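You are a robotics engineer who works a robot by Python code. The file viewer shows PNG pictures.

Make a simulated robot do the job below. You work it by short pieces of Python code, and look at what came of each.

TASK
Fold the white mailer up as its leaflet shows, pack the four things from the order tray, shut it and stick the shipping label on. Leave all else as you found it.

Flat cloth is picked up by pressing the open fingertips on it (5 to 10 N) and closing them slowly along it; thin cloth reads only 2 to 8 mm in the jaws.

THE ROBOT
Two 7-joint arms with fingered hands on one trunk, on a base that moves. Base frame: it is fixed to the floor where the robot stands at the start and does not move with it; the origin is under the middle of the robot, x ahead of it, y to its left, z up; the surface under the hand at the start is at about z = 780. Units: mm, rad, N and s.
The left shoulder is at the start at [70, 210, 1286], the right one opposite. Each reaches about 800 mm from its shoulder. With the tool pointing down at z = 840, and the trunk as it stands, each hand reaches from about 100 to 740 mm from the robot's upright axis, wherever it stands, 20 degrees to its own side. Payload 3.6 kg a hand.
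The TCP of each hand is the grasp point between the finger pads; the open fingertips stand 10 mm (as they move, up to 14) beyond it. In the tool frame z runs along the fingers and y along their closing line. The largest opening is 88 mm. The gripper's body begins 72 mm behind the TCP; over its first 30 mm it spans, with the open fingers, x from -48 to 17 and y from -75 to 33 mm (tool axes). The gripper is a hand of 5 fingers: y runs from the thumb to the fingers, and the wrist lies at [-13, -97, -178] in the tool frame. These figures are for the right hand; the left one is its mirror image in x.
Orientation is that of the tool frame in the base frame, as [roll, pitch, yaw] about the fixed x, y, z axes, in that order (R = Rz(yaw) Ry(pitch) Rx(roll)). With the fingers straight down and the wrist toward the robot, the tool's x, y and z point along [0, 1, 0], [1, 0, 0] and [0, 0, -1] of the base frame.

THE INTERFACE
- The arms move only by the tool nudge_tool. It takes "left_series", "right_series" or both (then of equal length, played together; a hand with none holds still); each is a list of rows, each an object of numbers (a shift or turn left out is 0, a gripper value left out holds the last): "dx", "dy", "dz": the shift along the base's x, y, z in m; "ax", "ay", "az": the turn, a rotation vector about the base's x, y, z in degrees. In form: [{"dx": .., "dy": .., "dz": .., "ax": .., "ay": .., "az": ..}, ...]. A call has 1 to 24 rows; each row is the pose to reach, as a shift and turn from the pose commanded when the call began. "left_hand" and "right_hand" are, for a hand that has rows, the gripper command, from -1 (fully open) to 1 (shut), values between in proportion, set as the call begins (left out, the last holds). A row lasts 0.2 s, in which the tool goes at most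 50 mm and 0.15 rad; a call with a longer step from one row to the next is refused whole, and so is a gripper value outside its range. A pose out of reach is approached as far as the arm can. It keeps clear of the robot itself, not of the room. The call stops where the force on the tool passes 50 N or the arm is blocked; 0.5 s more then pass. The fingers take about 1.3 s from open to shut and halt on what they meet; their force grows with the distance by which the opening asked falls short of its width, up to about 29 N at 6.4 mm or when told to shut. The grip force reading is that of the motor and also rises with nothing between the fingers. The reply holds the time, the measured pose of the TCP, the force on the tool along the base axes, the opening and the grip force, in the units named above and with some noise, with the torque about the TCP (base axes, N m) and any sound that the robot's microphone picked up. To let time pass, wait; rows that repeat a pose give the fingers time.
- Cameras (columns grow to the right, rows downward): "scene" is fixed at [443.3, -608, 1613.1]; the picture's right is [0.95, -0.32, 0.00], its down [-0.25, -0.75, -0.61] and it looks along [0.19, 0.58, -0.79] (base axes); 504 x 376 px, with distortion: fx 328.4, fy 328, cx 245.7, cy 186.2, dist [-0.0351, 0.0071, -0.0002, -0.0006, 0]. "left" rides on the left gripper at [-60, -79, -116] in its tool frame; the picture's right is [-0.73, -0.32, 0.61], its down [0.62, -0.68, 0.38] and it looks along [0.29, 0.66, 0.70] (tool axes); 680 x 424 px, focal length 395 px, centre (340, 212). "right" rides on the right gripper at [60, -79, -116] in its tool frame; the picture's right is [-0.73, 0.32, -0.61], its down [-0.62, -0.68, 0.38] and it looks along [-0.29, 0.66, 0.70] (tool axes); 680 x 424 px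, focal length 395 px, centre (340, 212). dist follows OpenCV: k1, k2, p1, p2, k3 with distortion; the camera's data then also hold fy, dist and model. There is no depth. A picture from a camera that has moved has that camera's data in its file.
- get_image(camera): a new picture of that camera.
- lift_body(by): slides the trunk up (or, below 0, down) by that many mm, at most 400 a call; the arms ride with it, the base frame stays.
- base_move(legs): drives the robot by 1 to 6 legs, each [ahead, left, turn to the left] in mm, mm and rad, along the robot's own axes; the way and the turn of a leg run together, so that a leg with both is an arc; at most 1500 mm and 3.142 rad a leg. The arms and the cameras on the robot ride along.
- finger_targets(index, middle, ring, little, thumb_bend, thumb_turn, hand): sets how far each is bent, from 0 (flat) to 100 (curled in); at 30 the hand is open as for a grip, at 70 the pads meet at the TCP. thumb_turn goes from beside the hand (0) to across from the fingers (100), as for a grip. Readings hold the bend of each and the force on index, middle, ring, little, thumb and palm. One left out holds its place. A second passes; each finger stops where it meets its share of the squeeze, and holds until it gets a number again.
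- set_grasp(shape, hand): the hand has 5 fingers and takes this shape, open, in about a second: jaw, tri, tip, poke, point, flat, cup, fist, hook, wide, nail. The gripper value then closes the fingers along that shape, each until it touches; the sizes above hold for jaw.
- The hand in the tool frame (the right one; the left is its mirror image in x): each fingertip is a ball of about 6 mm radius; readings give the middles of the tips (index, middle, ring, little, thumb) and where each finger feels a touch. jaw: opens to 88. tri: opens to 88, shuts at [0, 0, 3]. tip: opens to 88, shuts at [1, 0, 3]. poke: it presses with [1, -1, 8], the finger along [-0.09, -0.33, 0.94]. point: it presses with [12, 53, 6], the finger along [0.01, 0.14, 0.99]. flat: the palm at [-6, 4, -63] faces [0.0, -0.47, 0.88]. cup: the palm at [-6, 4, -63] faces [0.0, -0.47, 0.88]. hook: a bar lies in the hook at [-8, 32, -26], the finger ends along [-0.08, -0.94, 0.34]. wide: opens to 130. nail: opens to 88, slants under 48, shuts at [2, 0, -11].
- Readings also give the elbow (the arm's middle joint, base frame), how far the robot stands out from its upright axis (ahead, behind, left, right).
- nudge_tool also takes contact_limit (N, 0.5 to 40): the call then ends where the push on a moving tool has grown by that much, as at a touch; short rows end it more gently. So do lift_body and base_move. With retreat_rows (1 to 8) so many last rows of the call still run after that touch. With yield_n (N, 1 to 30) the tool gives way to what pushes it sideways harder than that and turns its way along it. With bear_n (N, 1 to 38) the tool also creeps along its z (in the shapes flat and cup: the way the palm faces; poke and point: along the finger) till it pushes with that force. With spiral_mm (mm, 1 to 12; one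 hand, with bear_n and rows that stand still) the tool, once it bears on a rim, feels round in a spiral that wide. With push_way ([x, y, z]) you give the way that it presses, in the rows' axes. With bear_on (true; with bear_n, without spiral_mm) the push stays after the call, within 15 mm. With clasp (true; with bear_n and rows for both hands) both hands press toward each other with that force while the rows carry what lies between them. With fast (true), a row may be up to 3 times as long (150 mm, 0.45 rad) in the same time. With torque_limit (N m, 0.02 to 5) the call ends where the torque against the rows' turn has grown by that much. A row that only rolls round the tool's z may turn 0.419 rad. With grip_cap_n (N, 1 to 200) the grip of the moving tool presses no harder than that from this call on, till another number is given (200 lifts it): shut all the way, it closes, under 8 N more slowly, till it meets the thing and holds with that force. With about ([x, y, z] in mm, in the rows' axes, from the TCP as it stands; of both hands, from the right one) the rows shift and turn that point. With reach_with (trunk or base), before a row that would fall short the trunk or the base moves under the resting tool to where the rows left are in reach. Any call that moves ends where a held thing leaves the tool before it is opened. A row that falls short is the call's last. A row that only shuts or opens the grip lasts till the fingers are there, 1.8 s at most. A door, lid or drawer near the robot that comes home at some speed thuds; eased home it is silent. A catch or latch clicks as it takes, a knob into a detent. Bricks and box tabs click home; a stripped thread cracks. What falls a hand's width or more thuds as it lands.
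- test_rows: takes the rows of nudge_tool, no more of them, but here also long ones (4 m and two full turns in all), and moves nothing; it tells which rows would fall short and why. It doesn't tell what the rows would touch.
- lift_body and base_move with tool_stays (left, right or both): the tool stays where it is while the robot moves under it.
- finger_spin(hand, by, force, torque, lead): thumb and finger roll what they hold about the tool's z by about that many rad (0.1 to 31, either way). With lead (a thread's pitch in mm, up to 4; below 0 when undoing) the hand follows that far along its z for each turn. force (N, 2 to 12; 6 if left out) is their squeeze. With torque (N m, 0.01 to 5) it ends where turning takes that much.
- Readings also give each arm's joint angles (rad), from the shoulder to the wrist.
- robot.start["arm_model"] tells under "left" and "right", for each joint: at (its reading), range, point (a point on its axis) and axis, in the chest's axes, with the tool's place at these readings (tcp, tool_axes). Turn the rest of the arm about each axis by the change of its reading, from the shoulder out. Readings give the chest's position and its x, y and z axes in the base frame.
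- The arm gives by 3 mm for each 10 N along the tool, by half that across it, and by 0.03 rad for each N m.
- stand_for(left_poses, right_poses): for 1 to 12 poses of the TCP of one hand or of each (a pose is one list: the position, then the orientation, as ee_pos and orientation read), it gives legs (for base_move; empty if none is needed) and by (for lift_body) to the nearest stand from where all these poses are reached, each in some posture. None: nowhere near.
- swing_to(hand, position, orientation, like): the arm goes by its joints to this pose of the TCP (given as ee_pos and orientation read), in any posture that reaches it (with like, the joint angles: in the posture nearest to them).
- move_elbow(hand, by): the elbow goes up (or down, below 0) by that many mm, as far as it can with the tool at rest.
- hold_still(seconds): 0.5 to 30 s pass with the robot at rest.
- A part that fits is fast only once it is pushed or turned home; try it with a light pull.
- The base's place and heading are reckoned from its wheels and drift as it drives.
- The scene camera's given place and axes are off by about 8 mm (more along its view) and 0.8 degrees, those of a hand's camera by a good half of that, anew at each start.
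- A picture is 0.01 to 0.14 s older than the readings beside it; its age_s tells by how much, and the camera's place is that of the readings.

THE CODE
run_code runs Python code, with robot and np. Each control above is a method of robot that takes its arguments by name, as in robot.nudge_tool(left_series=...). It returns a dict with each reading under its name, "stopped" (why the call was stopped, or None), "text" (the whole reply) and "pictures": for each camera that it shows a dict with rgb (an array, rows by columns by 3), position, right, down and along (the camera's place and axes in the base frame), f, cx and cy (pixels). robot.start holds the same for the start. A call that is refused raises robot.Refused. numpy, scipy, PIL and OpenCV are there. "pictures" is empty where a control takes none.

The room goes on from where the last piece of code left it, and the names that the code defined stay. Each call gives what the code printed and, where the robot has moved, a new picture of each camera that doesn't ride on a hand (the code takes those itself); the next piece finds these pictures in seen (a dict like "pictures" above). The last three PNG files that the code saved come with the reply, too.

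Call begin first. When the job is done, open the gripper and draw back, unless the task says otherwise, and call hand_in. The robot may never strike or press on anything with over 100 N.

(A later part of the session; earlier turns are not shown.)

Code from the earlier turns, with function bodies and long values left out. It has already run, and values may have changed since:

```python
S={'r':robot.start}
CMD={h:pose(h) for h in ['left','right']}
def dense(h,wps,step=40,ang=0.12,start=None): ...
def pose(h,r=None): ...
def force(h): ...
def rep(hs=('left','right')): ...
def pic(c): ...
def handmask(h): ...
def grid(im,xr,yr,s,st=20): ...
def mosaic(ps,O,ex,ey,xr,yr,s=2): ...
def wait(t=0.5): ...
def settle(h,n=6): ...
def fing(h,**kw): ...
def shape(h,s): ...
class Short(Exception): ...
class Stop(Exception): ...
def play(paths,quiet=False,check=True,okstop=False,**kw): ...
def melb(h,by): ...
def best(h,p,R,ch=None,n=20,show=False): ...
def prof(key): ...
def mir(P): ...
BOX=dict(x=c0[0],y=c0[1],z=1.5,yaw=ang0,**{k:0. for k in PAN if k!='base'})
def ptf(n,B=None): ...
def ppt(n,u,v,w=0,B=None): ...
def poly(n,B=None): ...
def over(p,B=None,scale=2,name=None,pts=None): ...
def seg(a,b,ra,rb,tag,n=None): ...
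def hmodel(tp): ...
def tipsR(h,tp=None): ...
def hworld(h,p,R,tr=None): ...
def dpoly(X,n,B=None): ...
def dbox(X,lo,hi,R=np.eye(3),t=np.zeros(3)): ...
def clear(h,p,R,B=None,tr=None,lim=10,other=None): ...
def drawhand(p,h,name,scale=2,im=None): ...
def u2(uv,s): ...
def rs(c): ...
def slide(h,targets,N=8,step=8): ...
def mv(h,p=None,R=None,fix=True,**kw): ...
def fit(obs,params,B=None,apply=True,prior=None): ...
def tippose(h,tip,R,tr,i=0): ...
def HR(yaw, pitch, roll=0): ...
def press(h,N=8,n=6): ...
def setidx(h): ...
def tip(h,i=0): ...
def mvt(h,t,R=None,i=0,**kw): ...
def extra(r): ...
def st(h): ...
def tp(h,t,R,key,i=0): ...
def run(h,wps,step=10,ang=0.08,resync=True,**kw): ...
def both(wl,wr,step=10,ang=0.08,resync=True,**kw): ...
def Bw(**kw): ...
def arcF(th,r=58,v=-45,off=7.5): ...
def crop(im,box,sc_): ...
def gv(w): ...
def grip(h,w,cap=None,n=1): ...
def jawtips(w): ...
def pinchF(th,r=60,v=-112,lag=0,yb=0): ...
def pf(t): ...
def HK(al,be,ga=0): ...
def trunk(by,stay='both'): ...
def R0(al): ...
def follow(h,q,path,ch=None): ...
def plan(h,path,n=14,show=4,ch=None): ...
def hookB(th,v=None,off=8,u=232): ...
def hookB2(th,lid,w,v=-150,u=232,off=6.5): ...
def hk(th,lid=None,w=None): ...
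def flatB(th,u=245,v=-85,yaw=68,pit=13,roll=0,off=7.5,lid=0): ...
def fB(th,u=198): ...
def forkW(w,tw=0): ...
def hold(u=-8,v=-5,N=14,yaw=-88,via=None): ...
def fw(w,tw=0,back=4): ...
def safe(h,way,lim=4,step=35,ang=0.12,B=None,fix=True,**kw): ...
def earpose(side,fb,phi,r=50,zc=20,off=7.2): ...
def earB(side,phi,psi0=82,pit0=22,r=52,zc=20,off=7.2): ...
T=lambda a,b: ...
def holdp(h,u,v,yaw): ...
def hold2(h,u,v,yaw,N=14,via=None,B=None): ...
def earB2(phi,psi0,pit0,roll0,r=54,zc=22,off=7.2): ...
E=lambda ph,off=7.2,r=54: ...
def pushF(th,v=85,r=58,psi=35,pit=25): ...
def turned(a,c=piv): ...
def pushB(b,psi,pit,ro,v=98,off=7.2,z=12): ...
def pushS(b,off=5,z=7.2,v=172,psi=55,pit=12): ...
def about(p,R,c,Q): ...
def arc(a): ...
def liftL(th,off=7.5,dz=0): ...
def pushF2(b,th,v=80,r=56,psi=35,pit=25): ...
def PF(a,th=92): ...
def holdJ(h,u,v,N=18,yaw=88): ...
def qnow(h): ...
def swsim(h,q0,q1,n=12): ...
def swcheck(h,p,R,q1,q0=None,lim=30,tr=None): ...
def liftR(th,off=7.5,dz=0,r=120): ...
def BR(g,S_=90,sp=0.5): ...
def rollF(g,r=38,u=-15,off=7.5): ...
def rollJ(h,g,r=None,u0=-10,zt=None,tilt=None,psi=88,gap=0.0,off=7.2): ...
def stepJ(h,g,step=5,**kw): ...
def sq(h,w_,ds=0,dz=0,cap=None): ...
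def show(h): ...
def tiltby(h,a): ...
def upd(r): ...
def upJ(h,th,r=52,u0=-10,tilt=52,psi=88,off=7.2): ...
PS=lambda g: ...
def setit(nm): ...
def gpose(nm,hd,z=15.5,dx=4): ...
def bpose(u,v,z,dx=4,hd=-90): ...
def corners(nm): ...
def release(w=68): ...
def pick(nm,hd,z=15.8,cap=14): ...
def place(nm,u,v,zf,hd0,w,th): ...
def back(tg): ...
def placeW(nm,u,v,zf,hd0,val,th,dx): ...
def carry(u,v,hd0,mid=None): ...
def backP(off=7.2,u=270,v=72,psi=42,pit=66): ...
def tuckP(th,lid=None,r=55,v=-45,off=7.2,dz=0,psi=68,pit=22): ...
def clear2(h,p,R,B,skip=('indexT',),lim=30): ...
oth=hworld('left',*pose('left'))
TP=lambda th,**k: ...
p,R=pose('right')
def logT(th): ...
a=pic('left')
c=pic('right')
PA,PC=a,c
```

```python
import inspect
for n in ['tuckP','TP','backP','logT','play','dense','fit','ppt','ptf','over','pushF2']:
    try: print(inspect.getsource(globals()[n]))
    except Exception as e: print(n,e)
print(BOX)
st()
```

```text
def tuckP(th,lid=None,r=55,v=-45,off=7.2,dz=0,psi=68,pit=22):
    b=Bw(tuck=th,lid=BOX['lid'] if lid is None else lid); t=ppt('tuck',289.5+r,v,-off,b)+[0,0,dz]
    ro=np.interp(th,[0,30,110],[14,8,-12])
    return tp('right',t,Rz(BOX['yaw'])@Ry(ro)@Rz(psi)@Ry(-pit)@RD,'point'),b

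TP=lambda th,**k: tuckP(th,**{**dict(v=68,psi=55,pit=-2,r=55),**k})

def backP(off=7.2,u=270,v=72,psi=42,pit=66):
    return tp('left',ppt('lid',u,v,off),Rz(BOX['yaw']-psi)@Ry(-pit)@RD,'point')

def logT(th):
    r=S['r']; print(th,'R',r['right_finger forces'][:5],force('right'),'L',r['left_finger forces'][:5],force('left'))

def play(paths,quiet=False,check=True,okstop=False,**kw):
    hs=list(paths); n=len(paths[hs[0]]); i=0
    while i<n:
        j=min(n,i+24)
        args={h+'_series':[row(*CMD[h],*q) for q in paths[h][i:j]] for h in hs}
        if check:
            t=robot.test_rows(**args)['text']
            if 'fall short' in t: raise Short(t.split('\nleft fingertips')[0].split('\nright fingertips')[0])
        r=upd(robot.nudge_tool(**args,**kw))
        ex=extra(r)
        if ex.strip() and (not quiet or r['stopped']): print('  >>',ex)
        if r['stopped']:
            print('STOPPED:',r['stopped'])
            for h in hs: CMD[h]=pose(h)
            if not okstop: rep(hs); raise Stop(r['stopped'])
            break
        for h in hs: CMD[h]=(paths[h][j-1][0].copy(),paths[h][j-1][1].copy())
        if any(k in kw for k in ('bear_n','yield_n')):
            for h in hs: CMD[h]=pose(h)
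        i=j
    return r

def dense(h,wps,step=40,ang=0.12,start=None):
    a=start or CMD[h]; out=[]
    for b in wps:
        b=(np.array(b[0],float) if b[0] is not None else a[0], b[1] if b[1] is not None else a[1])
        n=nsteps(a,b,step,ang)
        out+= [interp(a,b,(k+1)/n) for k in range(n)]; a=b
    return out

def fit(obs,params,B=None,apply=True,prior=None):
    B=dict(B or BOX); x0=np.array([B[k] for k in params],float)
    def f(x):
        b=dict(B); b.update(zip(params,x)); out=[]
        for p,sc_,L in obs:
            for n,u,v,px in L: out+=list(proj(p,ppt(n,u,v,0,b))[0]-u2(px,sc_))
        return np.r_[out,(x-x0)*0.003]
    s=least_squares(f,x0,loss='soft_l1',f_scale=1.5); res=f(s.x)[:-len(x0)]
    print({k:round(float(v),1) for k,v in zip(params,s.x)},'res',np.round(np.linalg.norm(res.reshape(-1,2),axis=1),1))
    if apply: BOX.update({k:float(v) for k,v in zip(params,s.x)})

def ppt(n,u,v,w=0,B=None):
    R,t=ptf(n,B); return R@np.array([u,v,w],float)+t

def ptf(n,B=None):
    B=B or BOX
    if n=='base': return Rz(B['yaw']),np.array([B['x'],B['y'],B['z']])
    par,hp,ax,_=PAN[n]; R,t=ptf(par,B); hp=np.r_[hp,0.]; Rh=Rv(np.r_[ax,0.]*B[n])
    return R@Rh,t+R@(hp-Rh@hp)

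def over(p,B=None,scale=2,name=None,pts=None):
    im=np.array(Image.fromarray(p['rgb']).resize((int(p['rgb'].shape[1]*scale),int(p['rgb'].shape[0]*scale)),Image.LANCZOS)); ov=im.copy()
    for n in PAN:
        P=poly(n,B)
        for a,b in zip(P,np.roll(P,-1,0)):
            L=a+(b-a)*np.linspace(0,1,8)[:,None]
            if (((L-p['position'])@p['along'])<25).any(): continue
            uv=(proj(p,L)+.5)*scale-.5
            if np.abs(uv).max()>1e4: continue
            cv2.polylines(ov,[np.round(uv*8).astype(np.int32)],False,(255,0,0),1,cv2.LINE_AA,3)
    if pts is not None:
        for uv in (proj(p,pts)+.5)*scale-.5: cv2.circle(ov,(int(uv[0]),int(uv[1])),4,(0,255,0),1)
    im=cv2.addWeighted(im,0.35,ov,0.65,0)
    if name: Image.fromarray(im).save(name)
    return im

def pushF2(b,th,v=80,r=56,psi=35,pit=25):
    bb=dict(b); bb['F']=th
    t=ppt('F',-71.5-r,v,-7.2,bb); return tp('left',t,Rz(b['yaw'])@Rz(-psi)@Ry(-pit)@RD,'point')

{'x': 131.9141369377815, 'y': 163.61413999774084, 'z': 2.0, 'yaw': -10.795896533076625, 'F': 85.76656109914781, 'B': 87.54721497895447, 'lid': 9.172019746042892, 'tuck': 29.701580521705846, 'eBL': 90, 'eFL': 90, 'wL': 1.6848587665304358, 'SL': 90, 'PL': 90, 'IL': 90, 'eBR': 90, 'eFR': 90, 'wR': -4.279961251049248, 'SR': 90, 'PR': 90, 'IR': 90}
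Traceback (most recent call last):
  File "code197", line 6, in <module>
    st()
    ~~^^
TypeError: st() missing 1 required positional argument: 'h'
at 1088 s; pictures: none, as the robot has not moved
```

```python
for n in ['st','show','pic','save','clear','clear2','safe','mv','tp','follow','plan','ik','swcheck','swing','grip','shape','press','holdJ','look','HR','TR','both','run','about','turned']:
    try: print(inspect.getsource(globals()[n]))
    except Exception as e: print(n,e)
ps=pic('scene'); over(ps,None,3,'s.png')
pl=pic('left'); over(pl,None,2,'l.png')
pr=pic('right'); over(pr,None,2,'r.png')
rep()
```

```text
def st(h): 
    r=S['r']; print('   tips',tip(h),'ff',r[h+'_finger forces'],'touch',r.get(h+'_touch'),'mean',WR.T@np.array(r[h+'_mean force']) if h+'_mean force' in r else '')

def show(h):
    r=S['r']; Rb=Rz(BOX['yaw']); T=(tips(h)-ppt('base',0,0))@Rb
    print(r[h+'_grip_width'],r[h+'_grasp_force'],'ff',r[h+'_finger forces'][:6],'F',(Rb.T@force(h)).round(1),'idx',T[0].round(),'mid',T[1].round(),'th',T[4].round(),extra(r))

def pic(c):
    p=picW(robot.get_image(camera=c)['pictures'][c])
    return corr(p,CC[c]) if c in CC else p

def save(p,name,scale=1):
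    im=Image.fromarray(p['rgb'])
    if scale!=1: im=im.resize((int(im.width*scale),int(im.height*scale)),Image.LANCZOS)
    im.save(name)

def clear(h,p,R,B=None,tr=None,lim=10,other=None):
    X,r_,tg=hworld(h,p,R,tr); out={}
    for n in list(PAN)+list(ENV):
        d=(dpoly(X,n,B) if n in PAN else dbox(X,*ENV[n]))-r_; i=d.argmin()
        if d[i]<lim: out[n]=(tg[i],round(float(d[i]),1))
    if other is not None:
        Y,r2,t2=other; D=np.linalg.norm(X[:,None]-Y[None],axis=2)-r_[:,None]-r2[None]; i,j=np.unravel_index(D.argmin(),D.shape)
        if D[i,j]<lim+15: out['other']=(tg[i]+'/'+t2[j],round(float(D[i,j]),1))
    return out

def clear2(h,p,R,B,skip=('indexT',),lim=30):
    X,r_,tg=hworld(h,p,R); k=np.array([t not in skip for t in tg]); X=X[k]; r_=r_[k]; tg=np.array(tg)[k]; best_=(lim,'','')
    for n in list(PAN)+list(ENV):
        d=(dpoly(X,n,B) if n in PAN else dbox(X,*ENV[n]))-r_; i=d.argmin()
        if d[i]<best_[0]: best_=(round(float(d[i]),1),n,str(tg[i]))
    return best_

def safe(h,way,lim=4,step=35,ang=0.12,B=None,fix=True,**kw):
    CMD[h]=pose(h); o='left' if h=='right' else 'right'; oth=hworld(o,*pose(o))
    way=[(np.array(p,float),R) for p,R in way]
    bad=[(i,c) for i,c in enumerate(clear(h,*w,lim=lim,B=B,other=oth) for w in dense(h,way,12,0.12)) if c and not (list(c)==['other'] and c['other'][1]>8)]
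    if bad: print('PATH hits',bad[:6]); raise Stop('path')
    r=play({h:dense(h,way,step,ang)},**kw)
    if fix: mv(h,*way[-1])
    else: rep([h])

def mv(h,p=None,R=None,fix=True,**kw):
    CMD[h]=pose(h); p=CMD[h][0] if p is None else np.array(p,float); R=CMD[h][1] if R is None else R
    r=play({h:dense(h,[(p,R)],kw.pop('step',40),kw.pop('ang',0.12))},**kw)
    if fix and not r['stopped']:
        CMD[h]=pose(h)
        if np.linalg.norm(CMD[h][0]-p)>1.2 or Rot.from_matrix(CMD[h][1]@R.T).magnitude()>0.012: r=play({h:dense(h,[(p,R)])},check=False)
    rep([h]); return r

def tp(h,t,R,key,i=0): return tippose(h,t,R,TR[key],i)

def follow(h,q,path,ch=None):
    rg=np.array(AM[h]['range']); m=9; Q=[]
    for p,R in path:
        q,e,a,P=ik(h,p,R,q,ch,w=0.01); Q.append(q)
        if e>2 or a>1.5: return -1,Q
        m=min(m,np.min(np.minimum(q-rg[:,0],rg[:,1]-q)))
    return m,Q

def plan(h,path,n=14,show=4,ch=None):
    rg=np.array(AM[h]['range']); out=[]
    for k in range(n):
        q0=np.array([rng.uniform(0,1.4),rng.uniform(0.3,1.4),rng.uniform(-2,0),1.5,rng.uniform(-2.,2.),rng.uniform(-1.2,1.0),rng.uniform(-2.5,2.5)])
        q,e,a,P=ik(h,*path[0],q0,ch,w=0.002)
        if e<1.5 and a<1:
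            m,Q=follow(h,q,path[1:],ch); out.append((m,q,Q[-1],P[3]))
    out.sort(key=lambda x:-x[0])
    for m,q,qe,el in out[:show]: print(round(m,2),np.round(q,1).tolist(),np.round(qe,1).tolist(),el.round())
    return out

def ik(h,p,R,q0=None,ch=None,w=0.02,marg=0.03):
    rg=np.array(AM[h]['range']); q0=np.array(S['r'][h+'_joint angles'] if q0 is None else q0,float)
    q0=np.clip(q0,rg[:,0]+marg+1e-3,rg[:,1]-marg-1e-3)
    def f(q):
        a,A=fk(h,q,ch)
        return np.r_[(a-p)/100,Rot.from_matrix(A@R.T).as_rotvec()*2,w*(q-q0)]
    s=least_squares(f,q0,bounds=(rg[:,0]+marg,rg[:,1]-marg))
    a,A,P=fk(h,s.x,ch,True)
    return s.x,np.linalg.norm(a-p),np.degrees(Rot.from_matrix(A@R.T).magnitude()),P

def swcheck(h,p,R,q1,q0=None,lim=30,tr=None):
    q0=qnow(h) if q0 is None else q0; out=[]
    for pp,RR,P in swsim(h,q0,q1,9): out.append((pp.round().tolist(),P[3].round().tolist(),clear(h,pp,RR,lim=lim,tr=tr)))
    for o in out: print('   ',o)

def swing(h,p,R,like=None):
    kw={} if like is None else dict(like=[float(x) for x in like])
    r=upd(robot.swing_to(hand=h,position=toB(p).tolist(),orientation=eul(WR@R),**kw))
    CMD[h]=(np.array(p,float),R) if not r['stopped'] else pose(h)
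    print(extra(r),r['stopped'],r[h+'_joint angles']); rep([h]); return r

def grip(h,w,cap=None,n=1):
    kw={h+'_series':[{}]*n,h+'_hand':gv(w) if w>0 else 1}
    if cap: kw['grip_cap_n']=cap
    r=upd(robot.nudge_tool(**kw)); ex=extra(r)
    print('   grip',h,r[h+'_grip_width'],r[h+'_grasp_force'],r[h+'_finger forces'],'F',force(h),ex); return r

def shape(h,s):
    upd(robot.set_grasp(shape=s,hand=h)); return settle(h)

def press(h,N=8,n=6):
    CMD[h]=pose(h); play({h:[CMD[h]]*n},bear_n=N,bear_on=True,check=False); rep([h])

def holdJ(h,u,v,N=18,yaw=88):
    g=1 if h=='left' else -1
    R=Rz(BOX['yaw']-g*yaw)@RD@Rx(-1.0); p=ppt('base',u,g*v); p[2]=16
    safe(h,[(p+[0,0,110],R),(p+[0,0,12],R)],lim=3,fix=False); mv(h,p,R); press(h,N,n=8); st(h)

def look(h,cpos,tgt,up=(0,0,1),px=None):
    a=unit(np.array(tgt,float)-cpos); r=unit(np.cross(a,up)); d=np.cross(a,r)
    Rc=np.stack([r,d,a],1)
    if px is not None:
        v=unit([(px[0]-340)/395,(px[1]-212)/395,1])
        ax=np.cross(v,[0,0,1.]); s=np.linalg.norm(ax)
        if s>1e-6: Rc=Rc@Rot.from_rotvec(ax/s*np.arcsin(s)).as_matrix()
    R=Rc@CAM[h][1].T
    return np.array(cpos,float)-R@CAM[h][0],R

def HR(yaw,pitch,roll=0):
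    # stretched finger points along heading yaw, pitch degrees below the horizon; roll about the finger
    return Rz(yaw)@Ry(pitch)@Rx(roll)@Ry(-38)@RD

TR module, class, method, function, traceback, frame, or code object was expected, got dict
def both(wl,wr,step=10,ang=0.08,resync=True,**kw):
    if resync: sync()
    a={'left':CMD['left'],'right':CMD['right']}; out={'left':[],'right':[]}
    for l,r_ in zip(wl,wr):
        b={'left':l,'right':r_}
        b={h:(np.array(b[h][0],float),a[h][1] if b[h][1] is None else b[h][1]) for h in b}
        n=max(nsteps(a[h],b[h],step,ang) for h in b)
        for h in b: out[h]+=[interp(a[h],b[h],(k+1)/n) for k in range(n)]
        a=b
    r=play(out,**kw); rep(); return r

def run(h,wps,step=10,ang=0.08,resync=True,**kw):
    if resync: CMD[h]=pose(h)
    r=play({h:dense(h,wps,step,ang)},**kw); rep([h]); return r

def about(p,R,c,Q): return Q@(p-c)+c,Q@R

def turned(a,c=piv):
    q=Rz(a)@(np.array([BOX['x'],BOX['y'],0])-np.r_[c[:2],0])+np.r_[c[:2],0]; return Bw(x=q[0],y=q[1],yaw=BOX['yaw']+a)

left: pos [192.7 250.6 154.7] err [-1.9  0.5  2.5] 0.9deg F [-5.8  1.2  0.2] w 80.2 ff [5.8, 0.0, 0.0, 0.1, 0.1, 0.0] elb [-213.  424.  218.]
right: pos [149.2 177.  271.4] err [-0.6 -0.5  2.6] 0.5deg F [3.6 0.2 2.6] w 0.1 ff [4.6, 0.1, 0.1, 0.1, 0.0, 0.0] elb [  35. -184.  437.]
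at 1088 s; pictures: s.png, l.png, r.png
```

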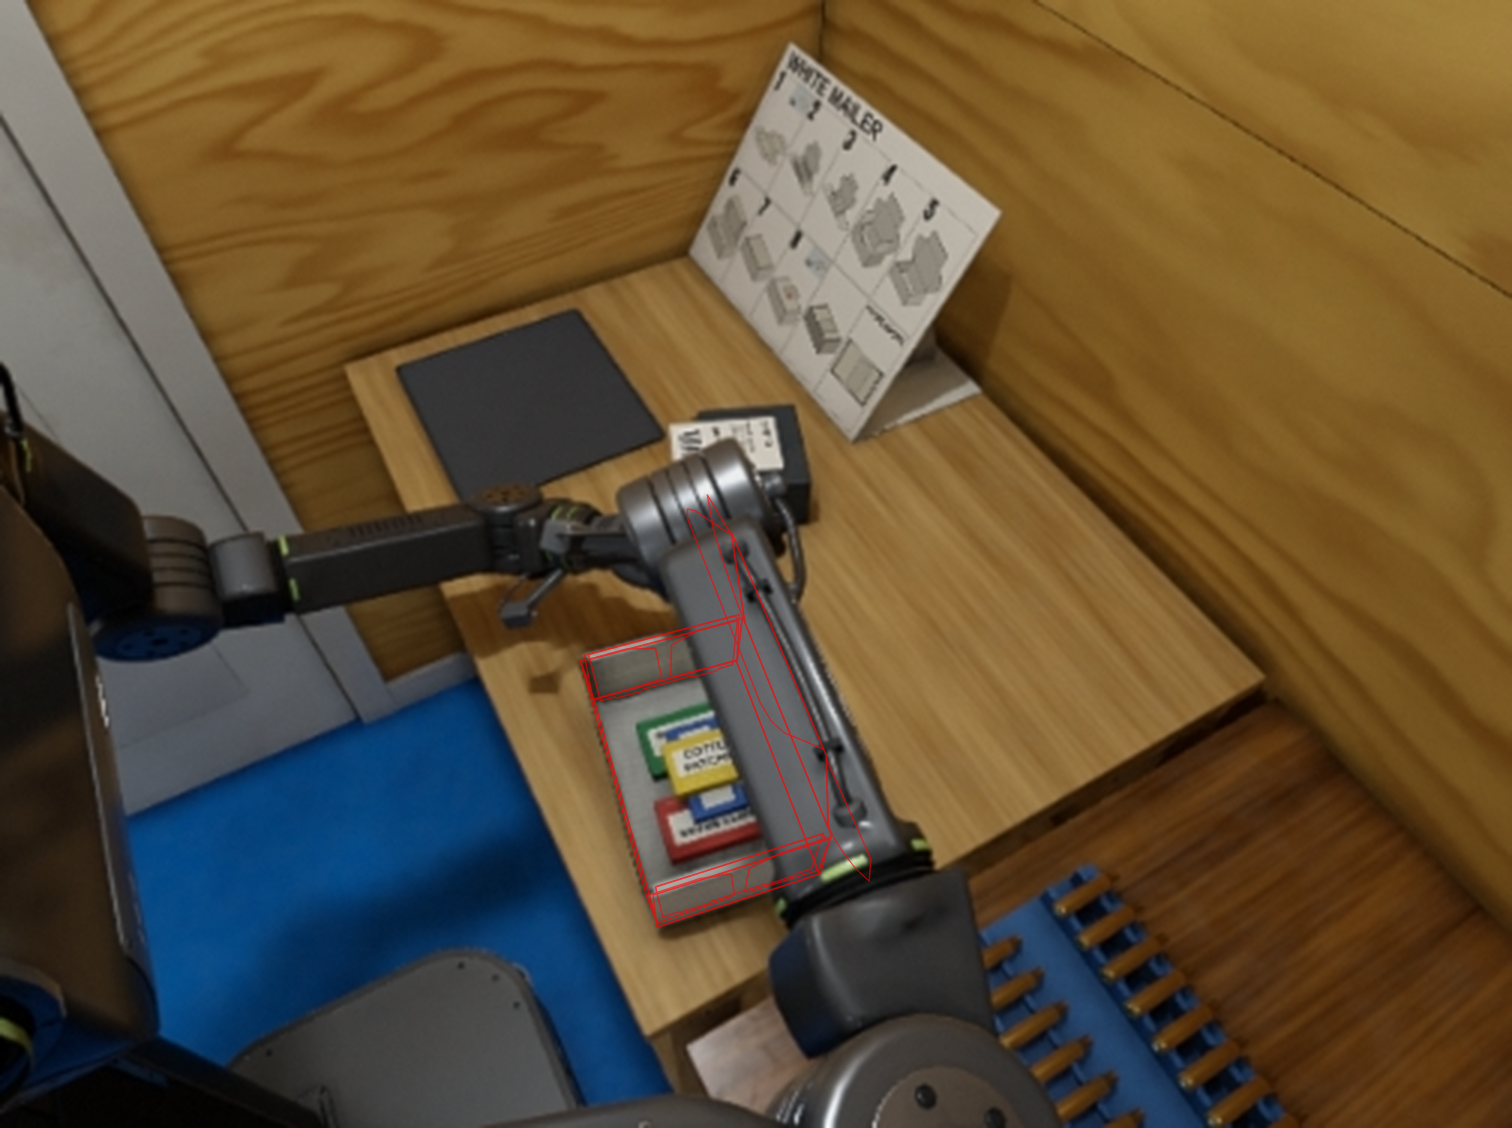

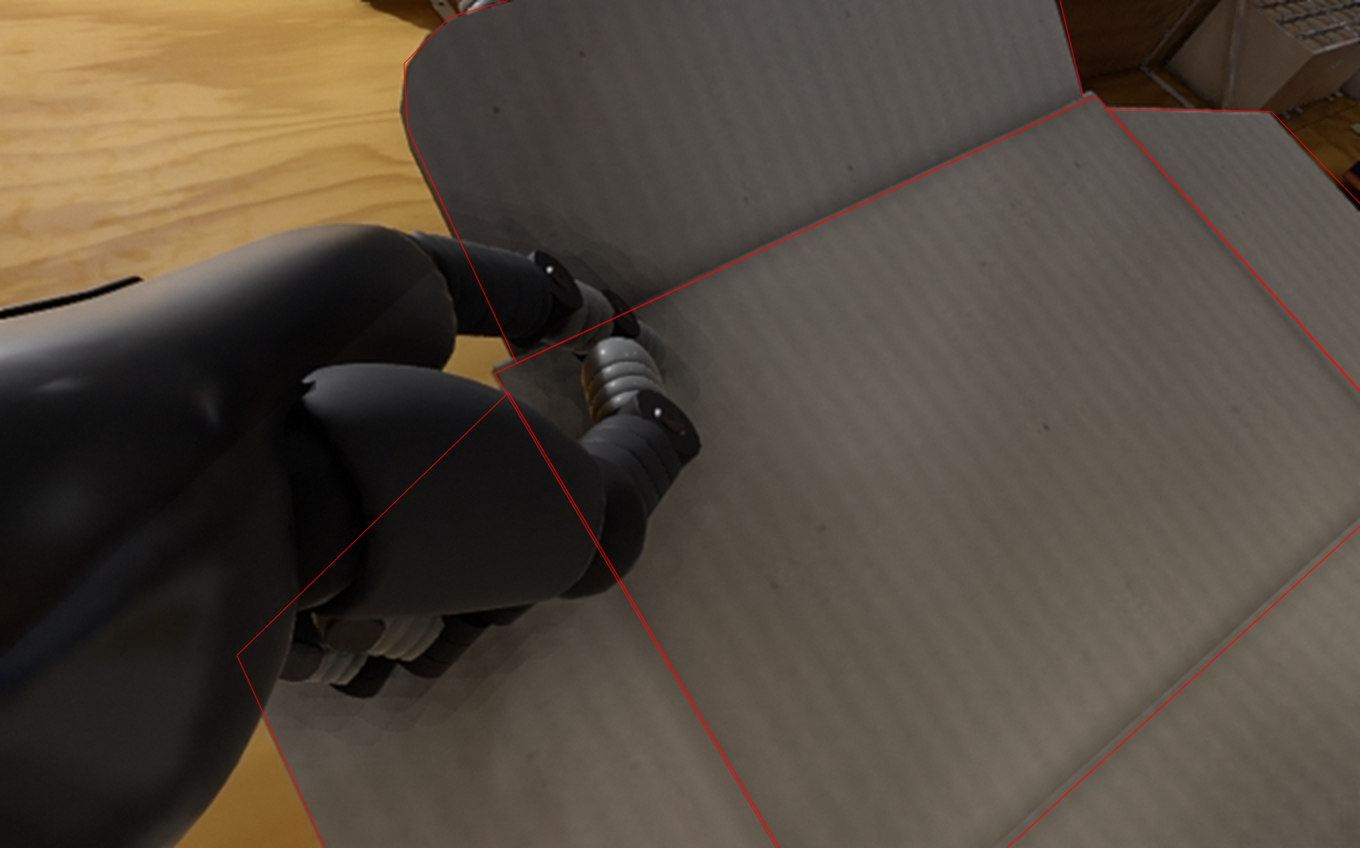

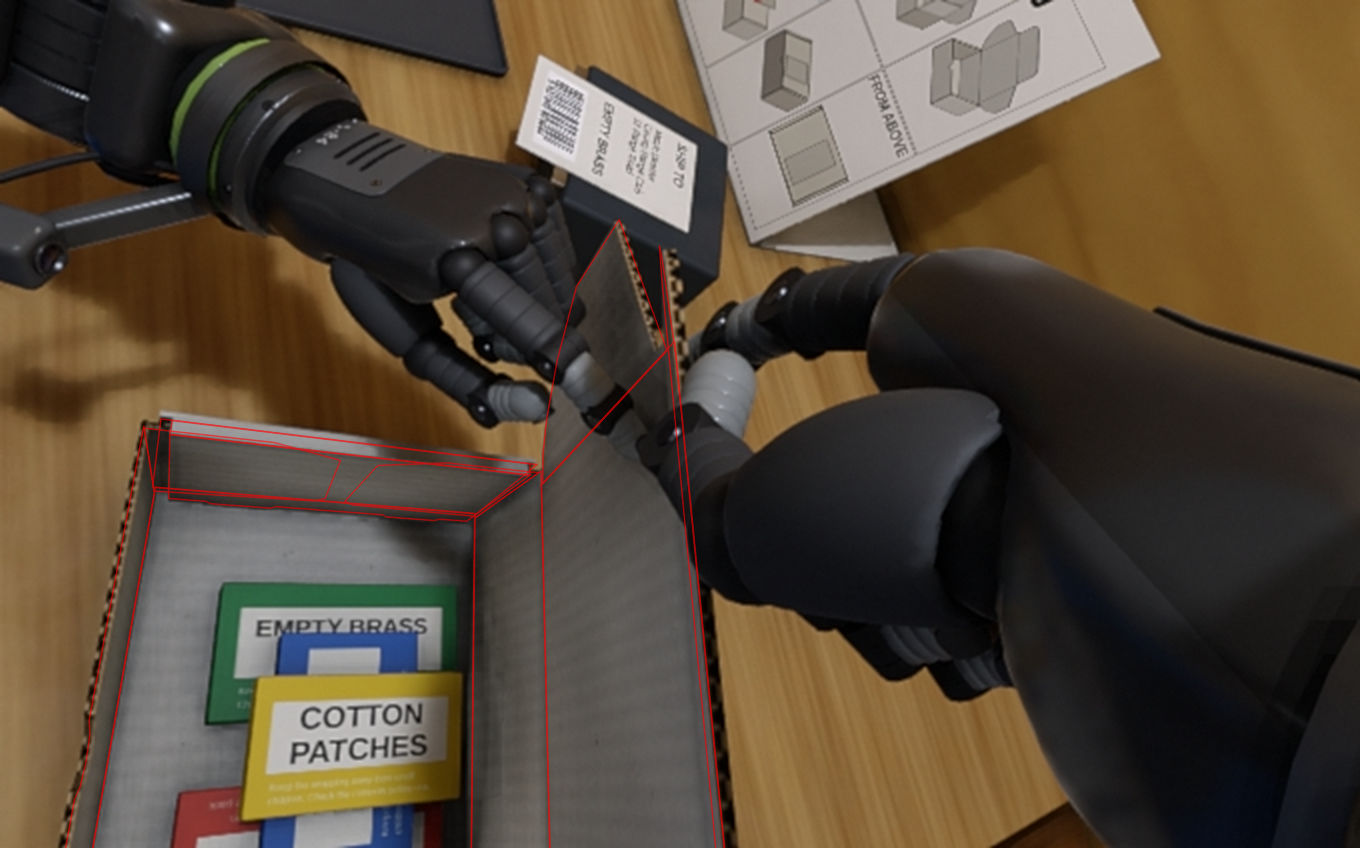

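```python
oth=hworld('left',*pose('left'))
for th in [30,40,50,60,70,80,90,100,105]:
    (p,R),b=TP(th)
    print(th,p.round(),clear2('right',p,R,b),clear('right',p,R,b,other=oth).get('other'),clear2('left',*pose('left'),b))
print(follow('right',qnow('right'),[TP(th)[0] for th in range(30,110,5)])[0])
CMD['right']=pose('right')
for th in [35,40,46,52,58,64,70]:
    play({'right':dense('right',[TP(th)[0]],5)}); logT(th)
    if S['r']['right_finger forces'][0]>12: break
pl=pic('left'); over(pl,Bw(tuck=th),2,'l.png')
pr=pic('right'); over(pr,Bw(tuck=th),2,'r.png')
```

```text
30 [146. 179. 272.] (6.9, 'tuck', 'index2') None (7.8, 'lid', 'index2')
40 [138. 181. 266.] (7.9, 'tuck', 'index2') None (7.8, 'lid', 'index2')
50 [131. 182. 258.] (8.8, 'tuck', 'index2') None (7.8, 'lid', 'index2')
60 [126. 183. 250.] (9.5, 'tuck', 'index2') None (7.8, 'lid', 'index2')
70 [121. 184. 240.] (10.0, 'tuck', 'index2') None (7.8, 'lid', 'index2')
80 [119. 184. 230.] (10.4, 'tuck', 'index2') None (3.0, 'tuck', 'index1')
90 [118. 184. 219.] (10.6, 'tuck', 'index2') None (-2.6, 'tuck', 'index1')
100 [119. 184. 209.] (10.6, 'tuck', 'index2') None (-7.1, 'tuck', 'index1')
105 [120. 184. 204.] (10.5, 'tuck', 'index2') ('indexT/thumbT', 24.7) (-6.5, 'tuck', 'index2')
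0.20374562093717508
35 R [4.6, 0.0, 0.0, 0.0, 0.0] [ 4.5 -0.9  1.9] L [5.9, 0.0, 0.0, 0.0, 0.0] [-6.1  0.8 -0.7]
40 R [4.6, 0.1, 0.0, 0.0, 0.0] [ 3.6 -1.1  2.2] L [5.7, 0.1, 0.0, 0.0, 0.0] [-5.3  1.3 -1.2]
46 R [4.5, 0.1, 0.0, 0.0, 0.1] [ 3.5 -1.7  2.7] L [5.7, 0.1, 0.0, 0.0, 0.1] [-6.   1.8 -1.2]
52 R [4.2, 0.0, 0.0, 0.0, 0.0] [ 3.5 -1.9  2.7] L [5.3, 0.1, 0.0, 0.0, 0.0] [-4.9  0.8 -0.6]
58 R [4.1, 0.0, 0.1, 0.0, 0.0] [ 3.8 -1.5  2.2] L [5.3, 0.0, 0.0, 0.1, 0.0] [-4.7  0.8 -0.6]
64 R [3.9, 0.0, 0.0, 0.1, 0.0] [ 2.3 -0.2  2.8] L [4.2, 0.0, 0.0, 0.1, 0.0] [-4.5 -0.2 -1. ]
70 R [3.5, 0.0, 0.1, 0.0, 0.0] [ 2.2 -0.1  3.3] L [4.0, 0.0, 0.0, 0.0, 0.1] [-4.   0.2 -0.9]
at 1094 s; pictures: scene, l.png, r.png
```

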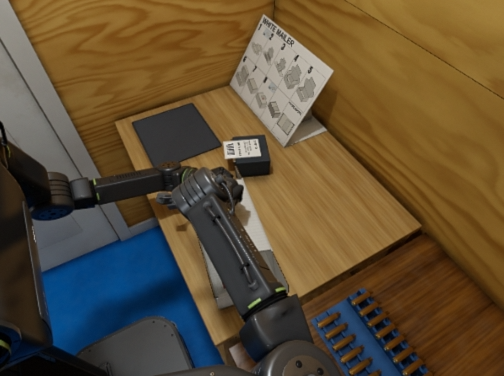

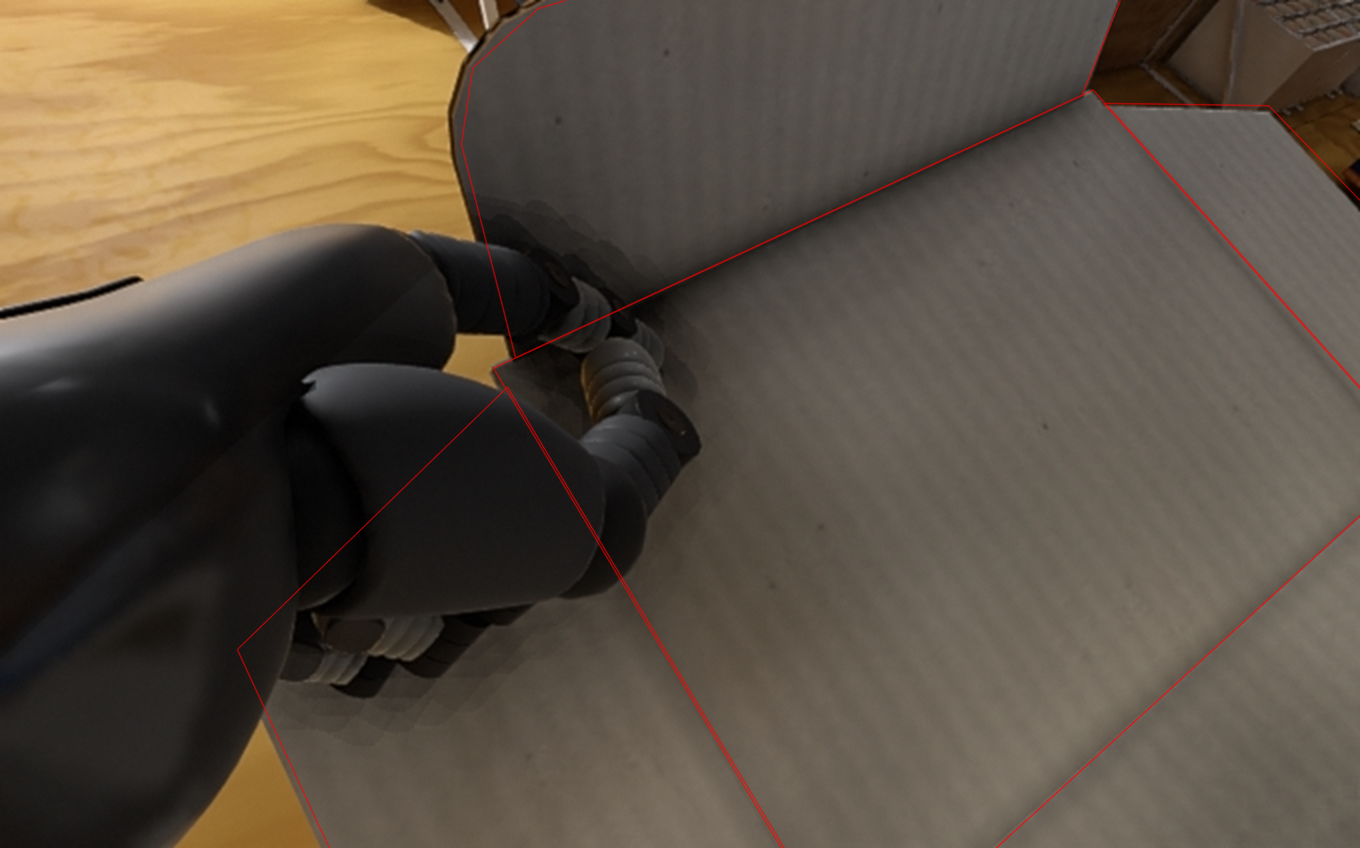

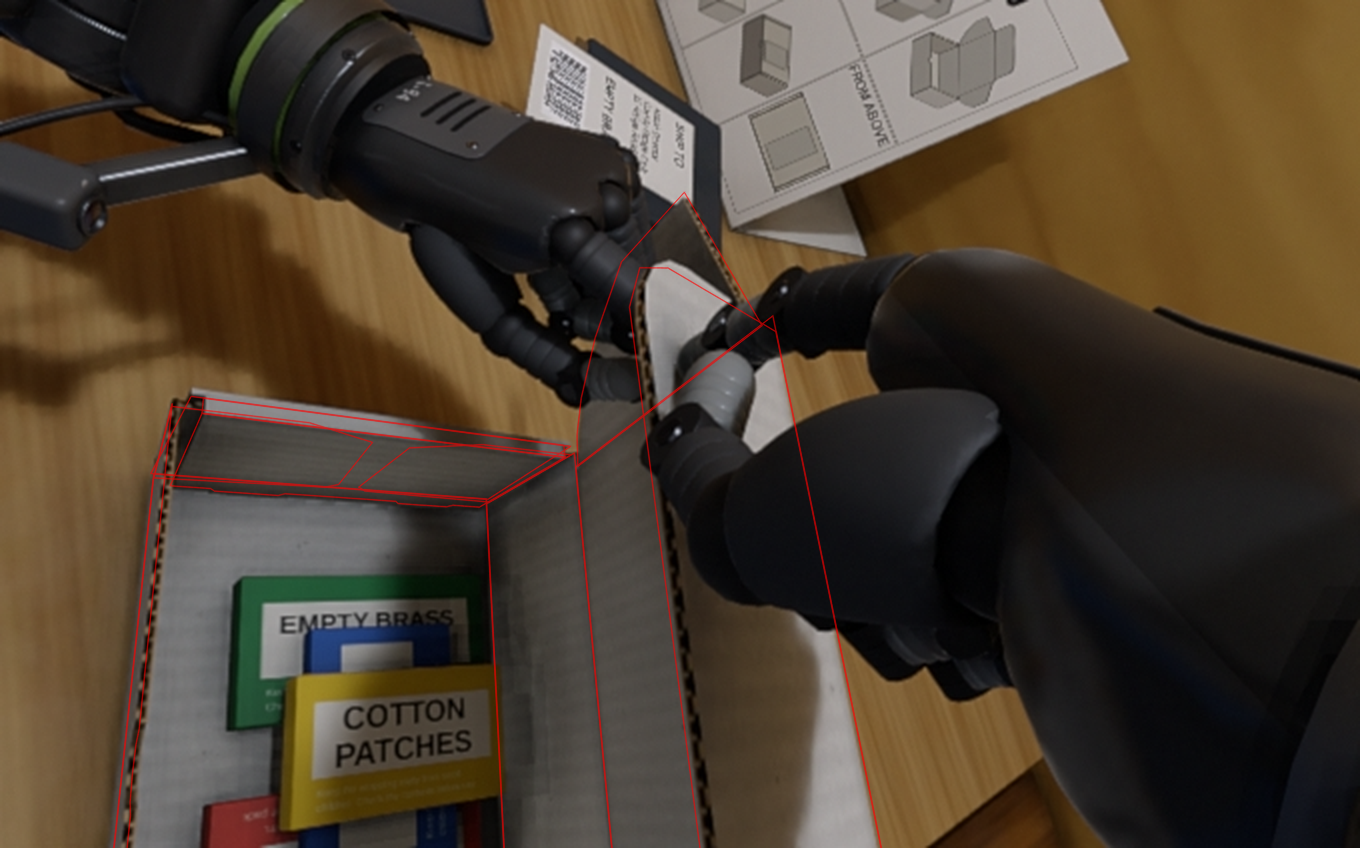

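```python
print(tip('left'), np.linalg.inv(ptf('lid')[0])@(tip('left')-ptf('lid')[1]))
for u in [270,260,250,240]:
  for pit in [66,75]:
    p,R=backP(u=u,pit=pit)
    print(u,pit,p.round(),[clear2('left',p,R,Bw(tuck=t)) for t in (90,100,108)],clear('left',p,R,Bw(tuck=70),lim=14), follow('left',qnow('left'),[(p,R)])[0])
```

```text
[198.9 226.8 203.1] [274.3  74.6   6.4]
270 66 [194. 249. 151.] [(1.4, 'tuck', 'index1'), (-4.0, 'tuck', 'index1'), (-7.0, 'tuck', 'index1')] {'lid': ('indexT', -0.7), 'tuck': ('index1', 11.2), 'wL': ('little1', 12.4)} 0.461520254867667
270 75 [199. 243. 148.] [(6.3, 'lid', 'index2'), (1.3, 'tuck', 'index1'), (-3.5, 'tuck', 'index1')] {'F': ('cam', 13.8), 'lid': ('indexT', -0.7), 'tuck': ('indexT', 13.4), 'wL': ('little1', 10.4), 'SL': ('cam', 13.7)} 0.2703284336611147
260 66 [195. 249. 141.] [(6.0, 'lid', 'index2'), (5.8, 'tuck', 'index1'), (1.0, 'tuck', 'index1')] {'lid': ('indexT', -0.7), 'wL': ('little1', 12.4)} 0.4345052277231337
260 75 [200. 242. 138.] [(6.3, 'lid', 'index2'), (6.3, 'lid', 'index2'), (6.0, 'tuck', 'index1')] {'F': ('cam', 9.8), 'lid': ('indexT', -0.7), 'eFL': ('cam', 10.4), 'wL': ('little1', 10.4), 'SL': ('cam', 10.2), 'PL': ('cam', 12.6)} 0.23811964802539687
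250 66 [197. 248. 131.] [(6.0, 'lid', 'index2'), (6.0, 'lid', 'index2'), (6.0, 'lid', 'index2')] {'lid': ('indexT', -0.7), 'wL': ('little1', 12.4)} 0.40680162861227687
250 75 [201. 242. 128.] [(6.3, 'lid', 'index2'), (6.3, 'lid', 'index2'), (6.3, 'lid', 'index2')] {'F': ('cam', 8.4), 'lid': ('indexT', -0.7), 'eFL': ('cam', 8.4), 'wL': ('little1', 10.4), 'SL': ('cam', 9.1), 'PL': ('cam', 11.7)} 0.20424302612178247
240 66 [198. 248. 121.] [(6.0, 'lid', 'index2'), (6.0, 'lid', 'index2'), (6.0, 'lid', 'index2')] {'lid': ('indexT', -0.7), 'wL': ('little1', 12.4)} 0.37823872534199143
240 75 [202. 242. 118.] [(6.3, 'lid', 'index2'), (6.3, 'lid', 'index2'), (6.3, 'lid', 'index2')] {'F': ('cam', 8.2), 'lid': ('indexT', -0.7), 'eFL': ('cam', 8.2), 'wL': ('little1', 10.4), 'SL': ('cam', 8.3), 'PL': ('cam', 13.5)} 0.1681865132040259
at 1094 s; pictures: none, as the robot has not moved
```

```python
for th in [75,80]:
    play({'right':dense('right',[TP(th)[0]],5)}); logT(th)
CMD['left']=pose('left')
for u,off in [(270,9.5),(260,9.5),(248,9.0),(248,7.2)]:
    play({'left':dense('left',[backP(u=u,off=off)],4)}); logT((u,off))
pl=pic('left'); over(pl,Bw(tuck=78),2,'l.png')
pr=pic('right'); over(pr,Bw(tuck=78),2,'r.png')
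```

```text
75 R [3.5, 0.0, 0.0, 0.0, 0.1] [1.7 0.1 3.4] L [3.3, 0.0, 0.0, 0.1, 0.0] [-3.7  0.8 -0.5]
80 R [3.5, 0.0, 0.1, 0.0, 0.1] [ 1.1 -0.5  3.7] L [2.5, 0.0, 0.0, 0.0, 0.0] [-2.5 -0.1  1.2]
(270, 9.5) R [2.7, 0.0, 0.0, 0.1, 0.0] [ 0.3 -0.9  1.9] L [0.0, 0.1, 0.0, 0.0, 0.1] [-0.1  0.  -0.2]
(260, 9.5) R [2.8, 0.0, 0.1, 0.0, 0.0] [-0.8 -0.9  3.7] L [0.1, 0.0, 0.1, 0.0, 0.1] [0.  0.1 0.4]
(248, 9.0) R [2.4, 0.0, 0.0, 0.0, 0.0] [ 0.7 -0.6  3.1] L [0.1, 0.0, 0.1, 0.0, 0.0] [-0.  -0.6 -0.4]
(248, 7.2) R [2.5, 0.1, 0.0, 0.0, 0.1] [-0.4 -1.3  3.4] L [0.7, 0.0, 0.1, 0.0, 0.1] [-0.5  1.4 -1.1]
at 1100 s; pictures: scene, l.png, r.png
```

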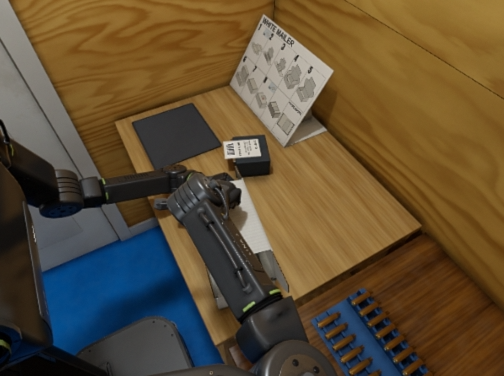

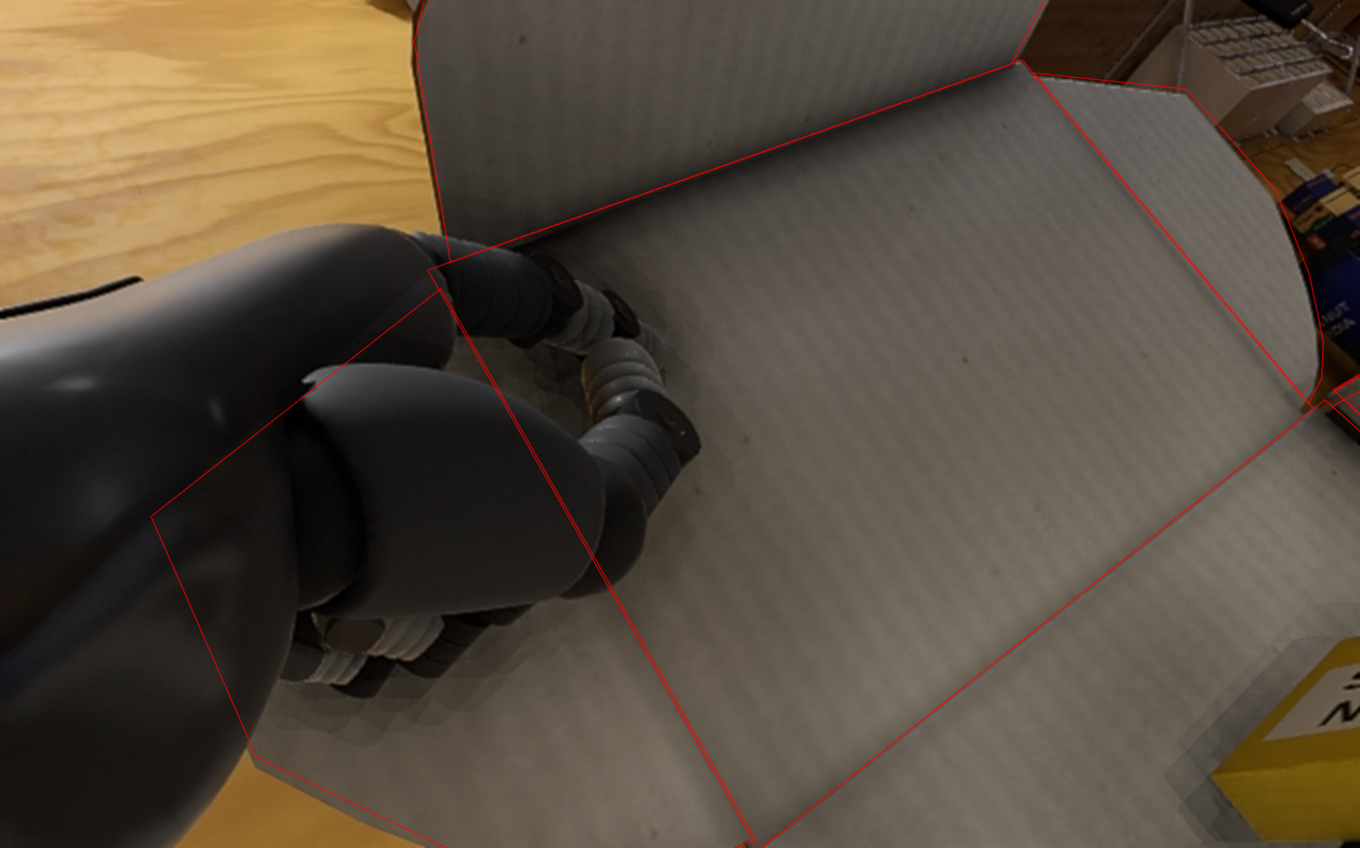

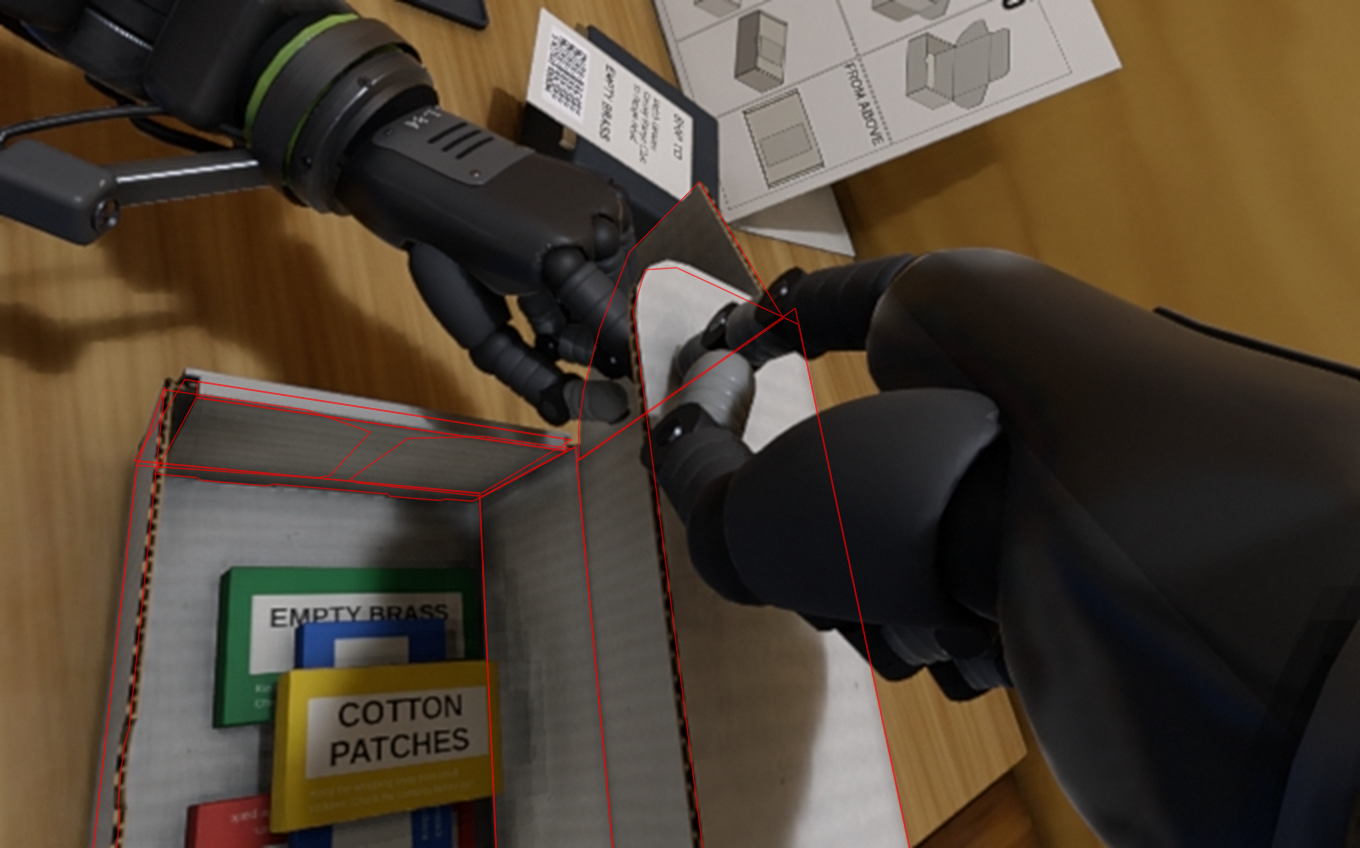

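```python
for th in [85,90,95,100,105]:
    play({'right':dense('right',[TP(th)[0]],5)}); logT(th)
pl=pic('left'); over(pl,Bw(tuck=102),2,'l.png')
pr=pic('right'); over(pr,Bw(tuck=102),2,'r.png')
```

```text
85 R [2.8, 0.1, 0.0, 0.1, 0.1] [-0.1 -0.2  2.5] L [0.4, 0.0, 0.1, 0.0, 0.0] [-0.2  1.  -0.3]
90 R [2.8, 0.0, 0.0, 0.0, 0.0] [ 1.8 -0.   2.4] L [0.8, 0.0, 0.0, 0.0, 0.0] [-1.6  0.2 -0.1]
95 R [3.0, 0.0, 0.1, 0.1, 0.0] [0.7 0.6 2.8] L [1.0, 0.0, 0.1, 0.0, 0.1] [-1.   0.7 -1.2]
100 R [2.8, 0.0, 0.0, 0.0, 0.0] [-0.2  1.4  3.4] L [0.8, 0.0, 0.0, 0.1, 0.1] [-1.8 -0.6  0.2]
105 R [3.0, 0.0, 0.0, 0.0, 0.0] [-0.8 -0.3  3.4] L [0.7, 0.0, 0.1, 0.0, 0.1] [-1.   0.8  0.4]
at 1105 s; pictures: scene, l.png, r.png
```

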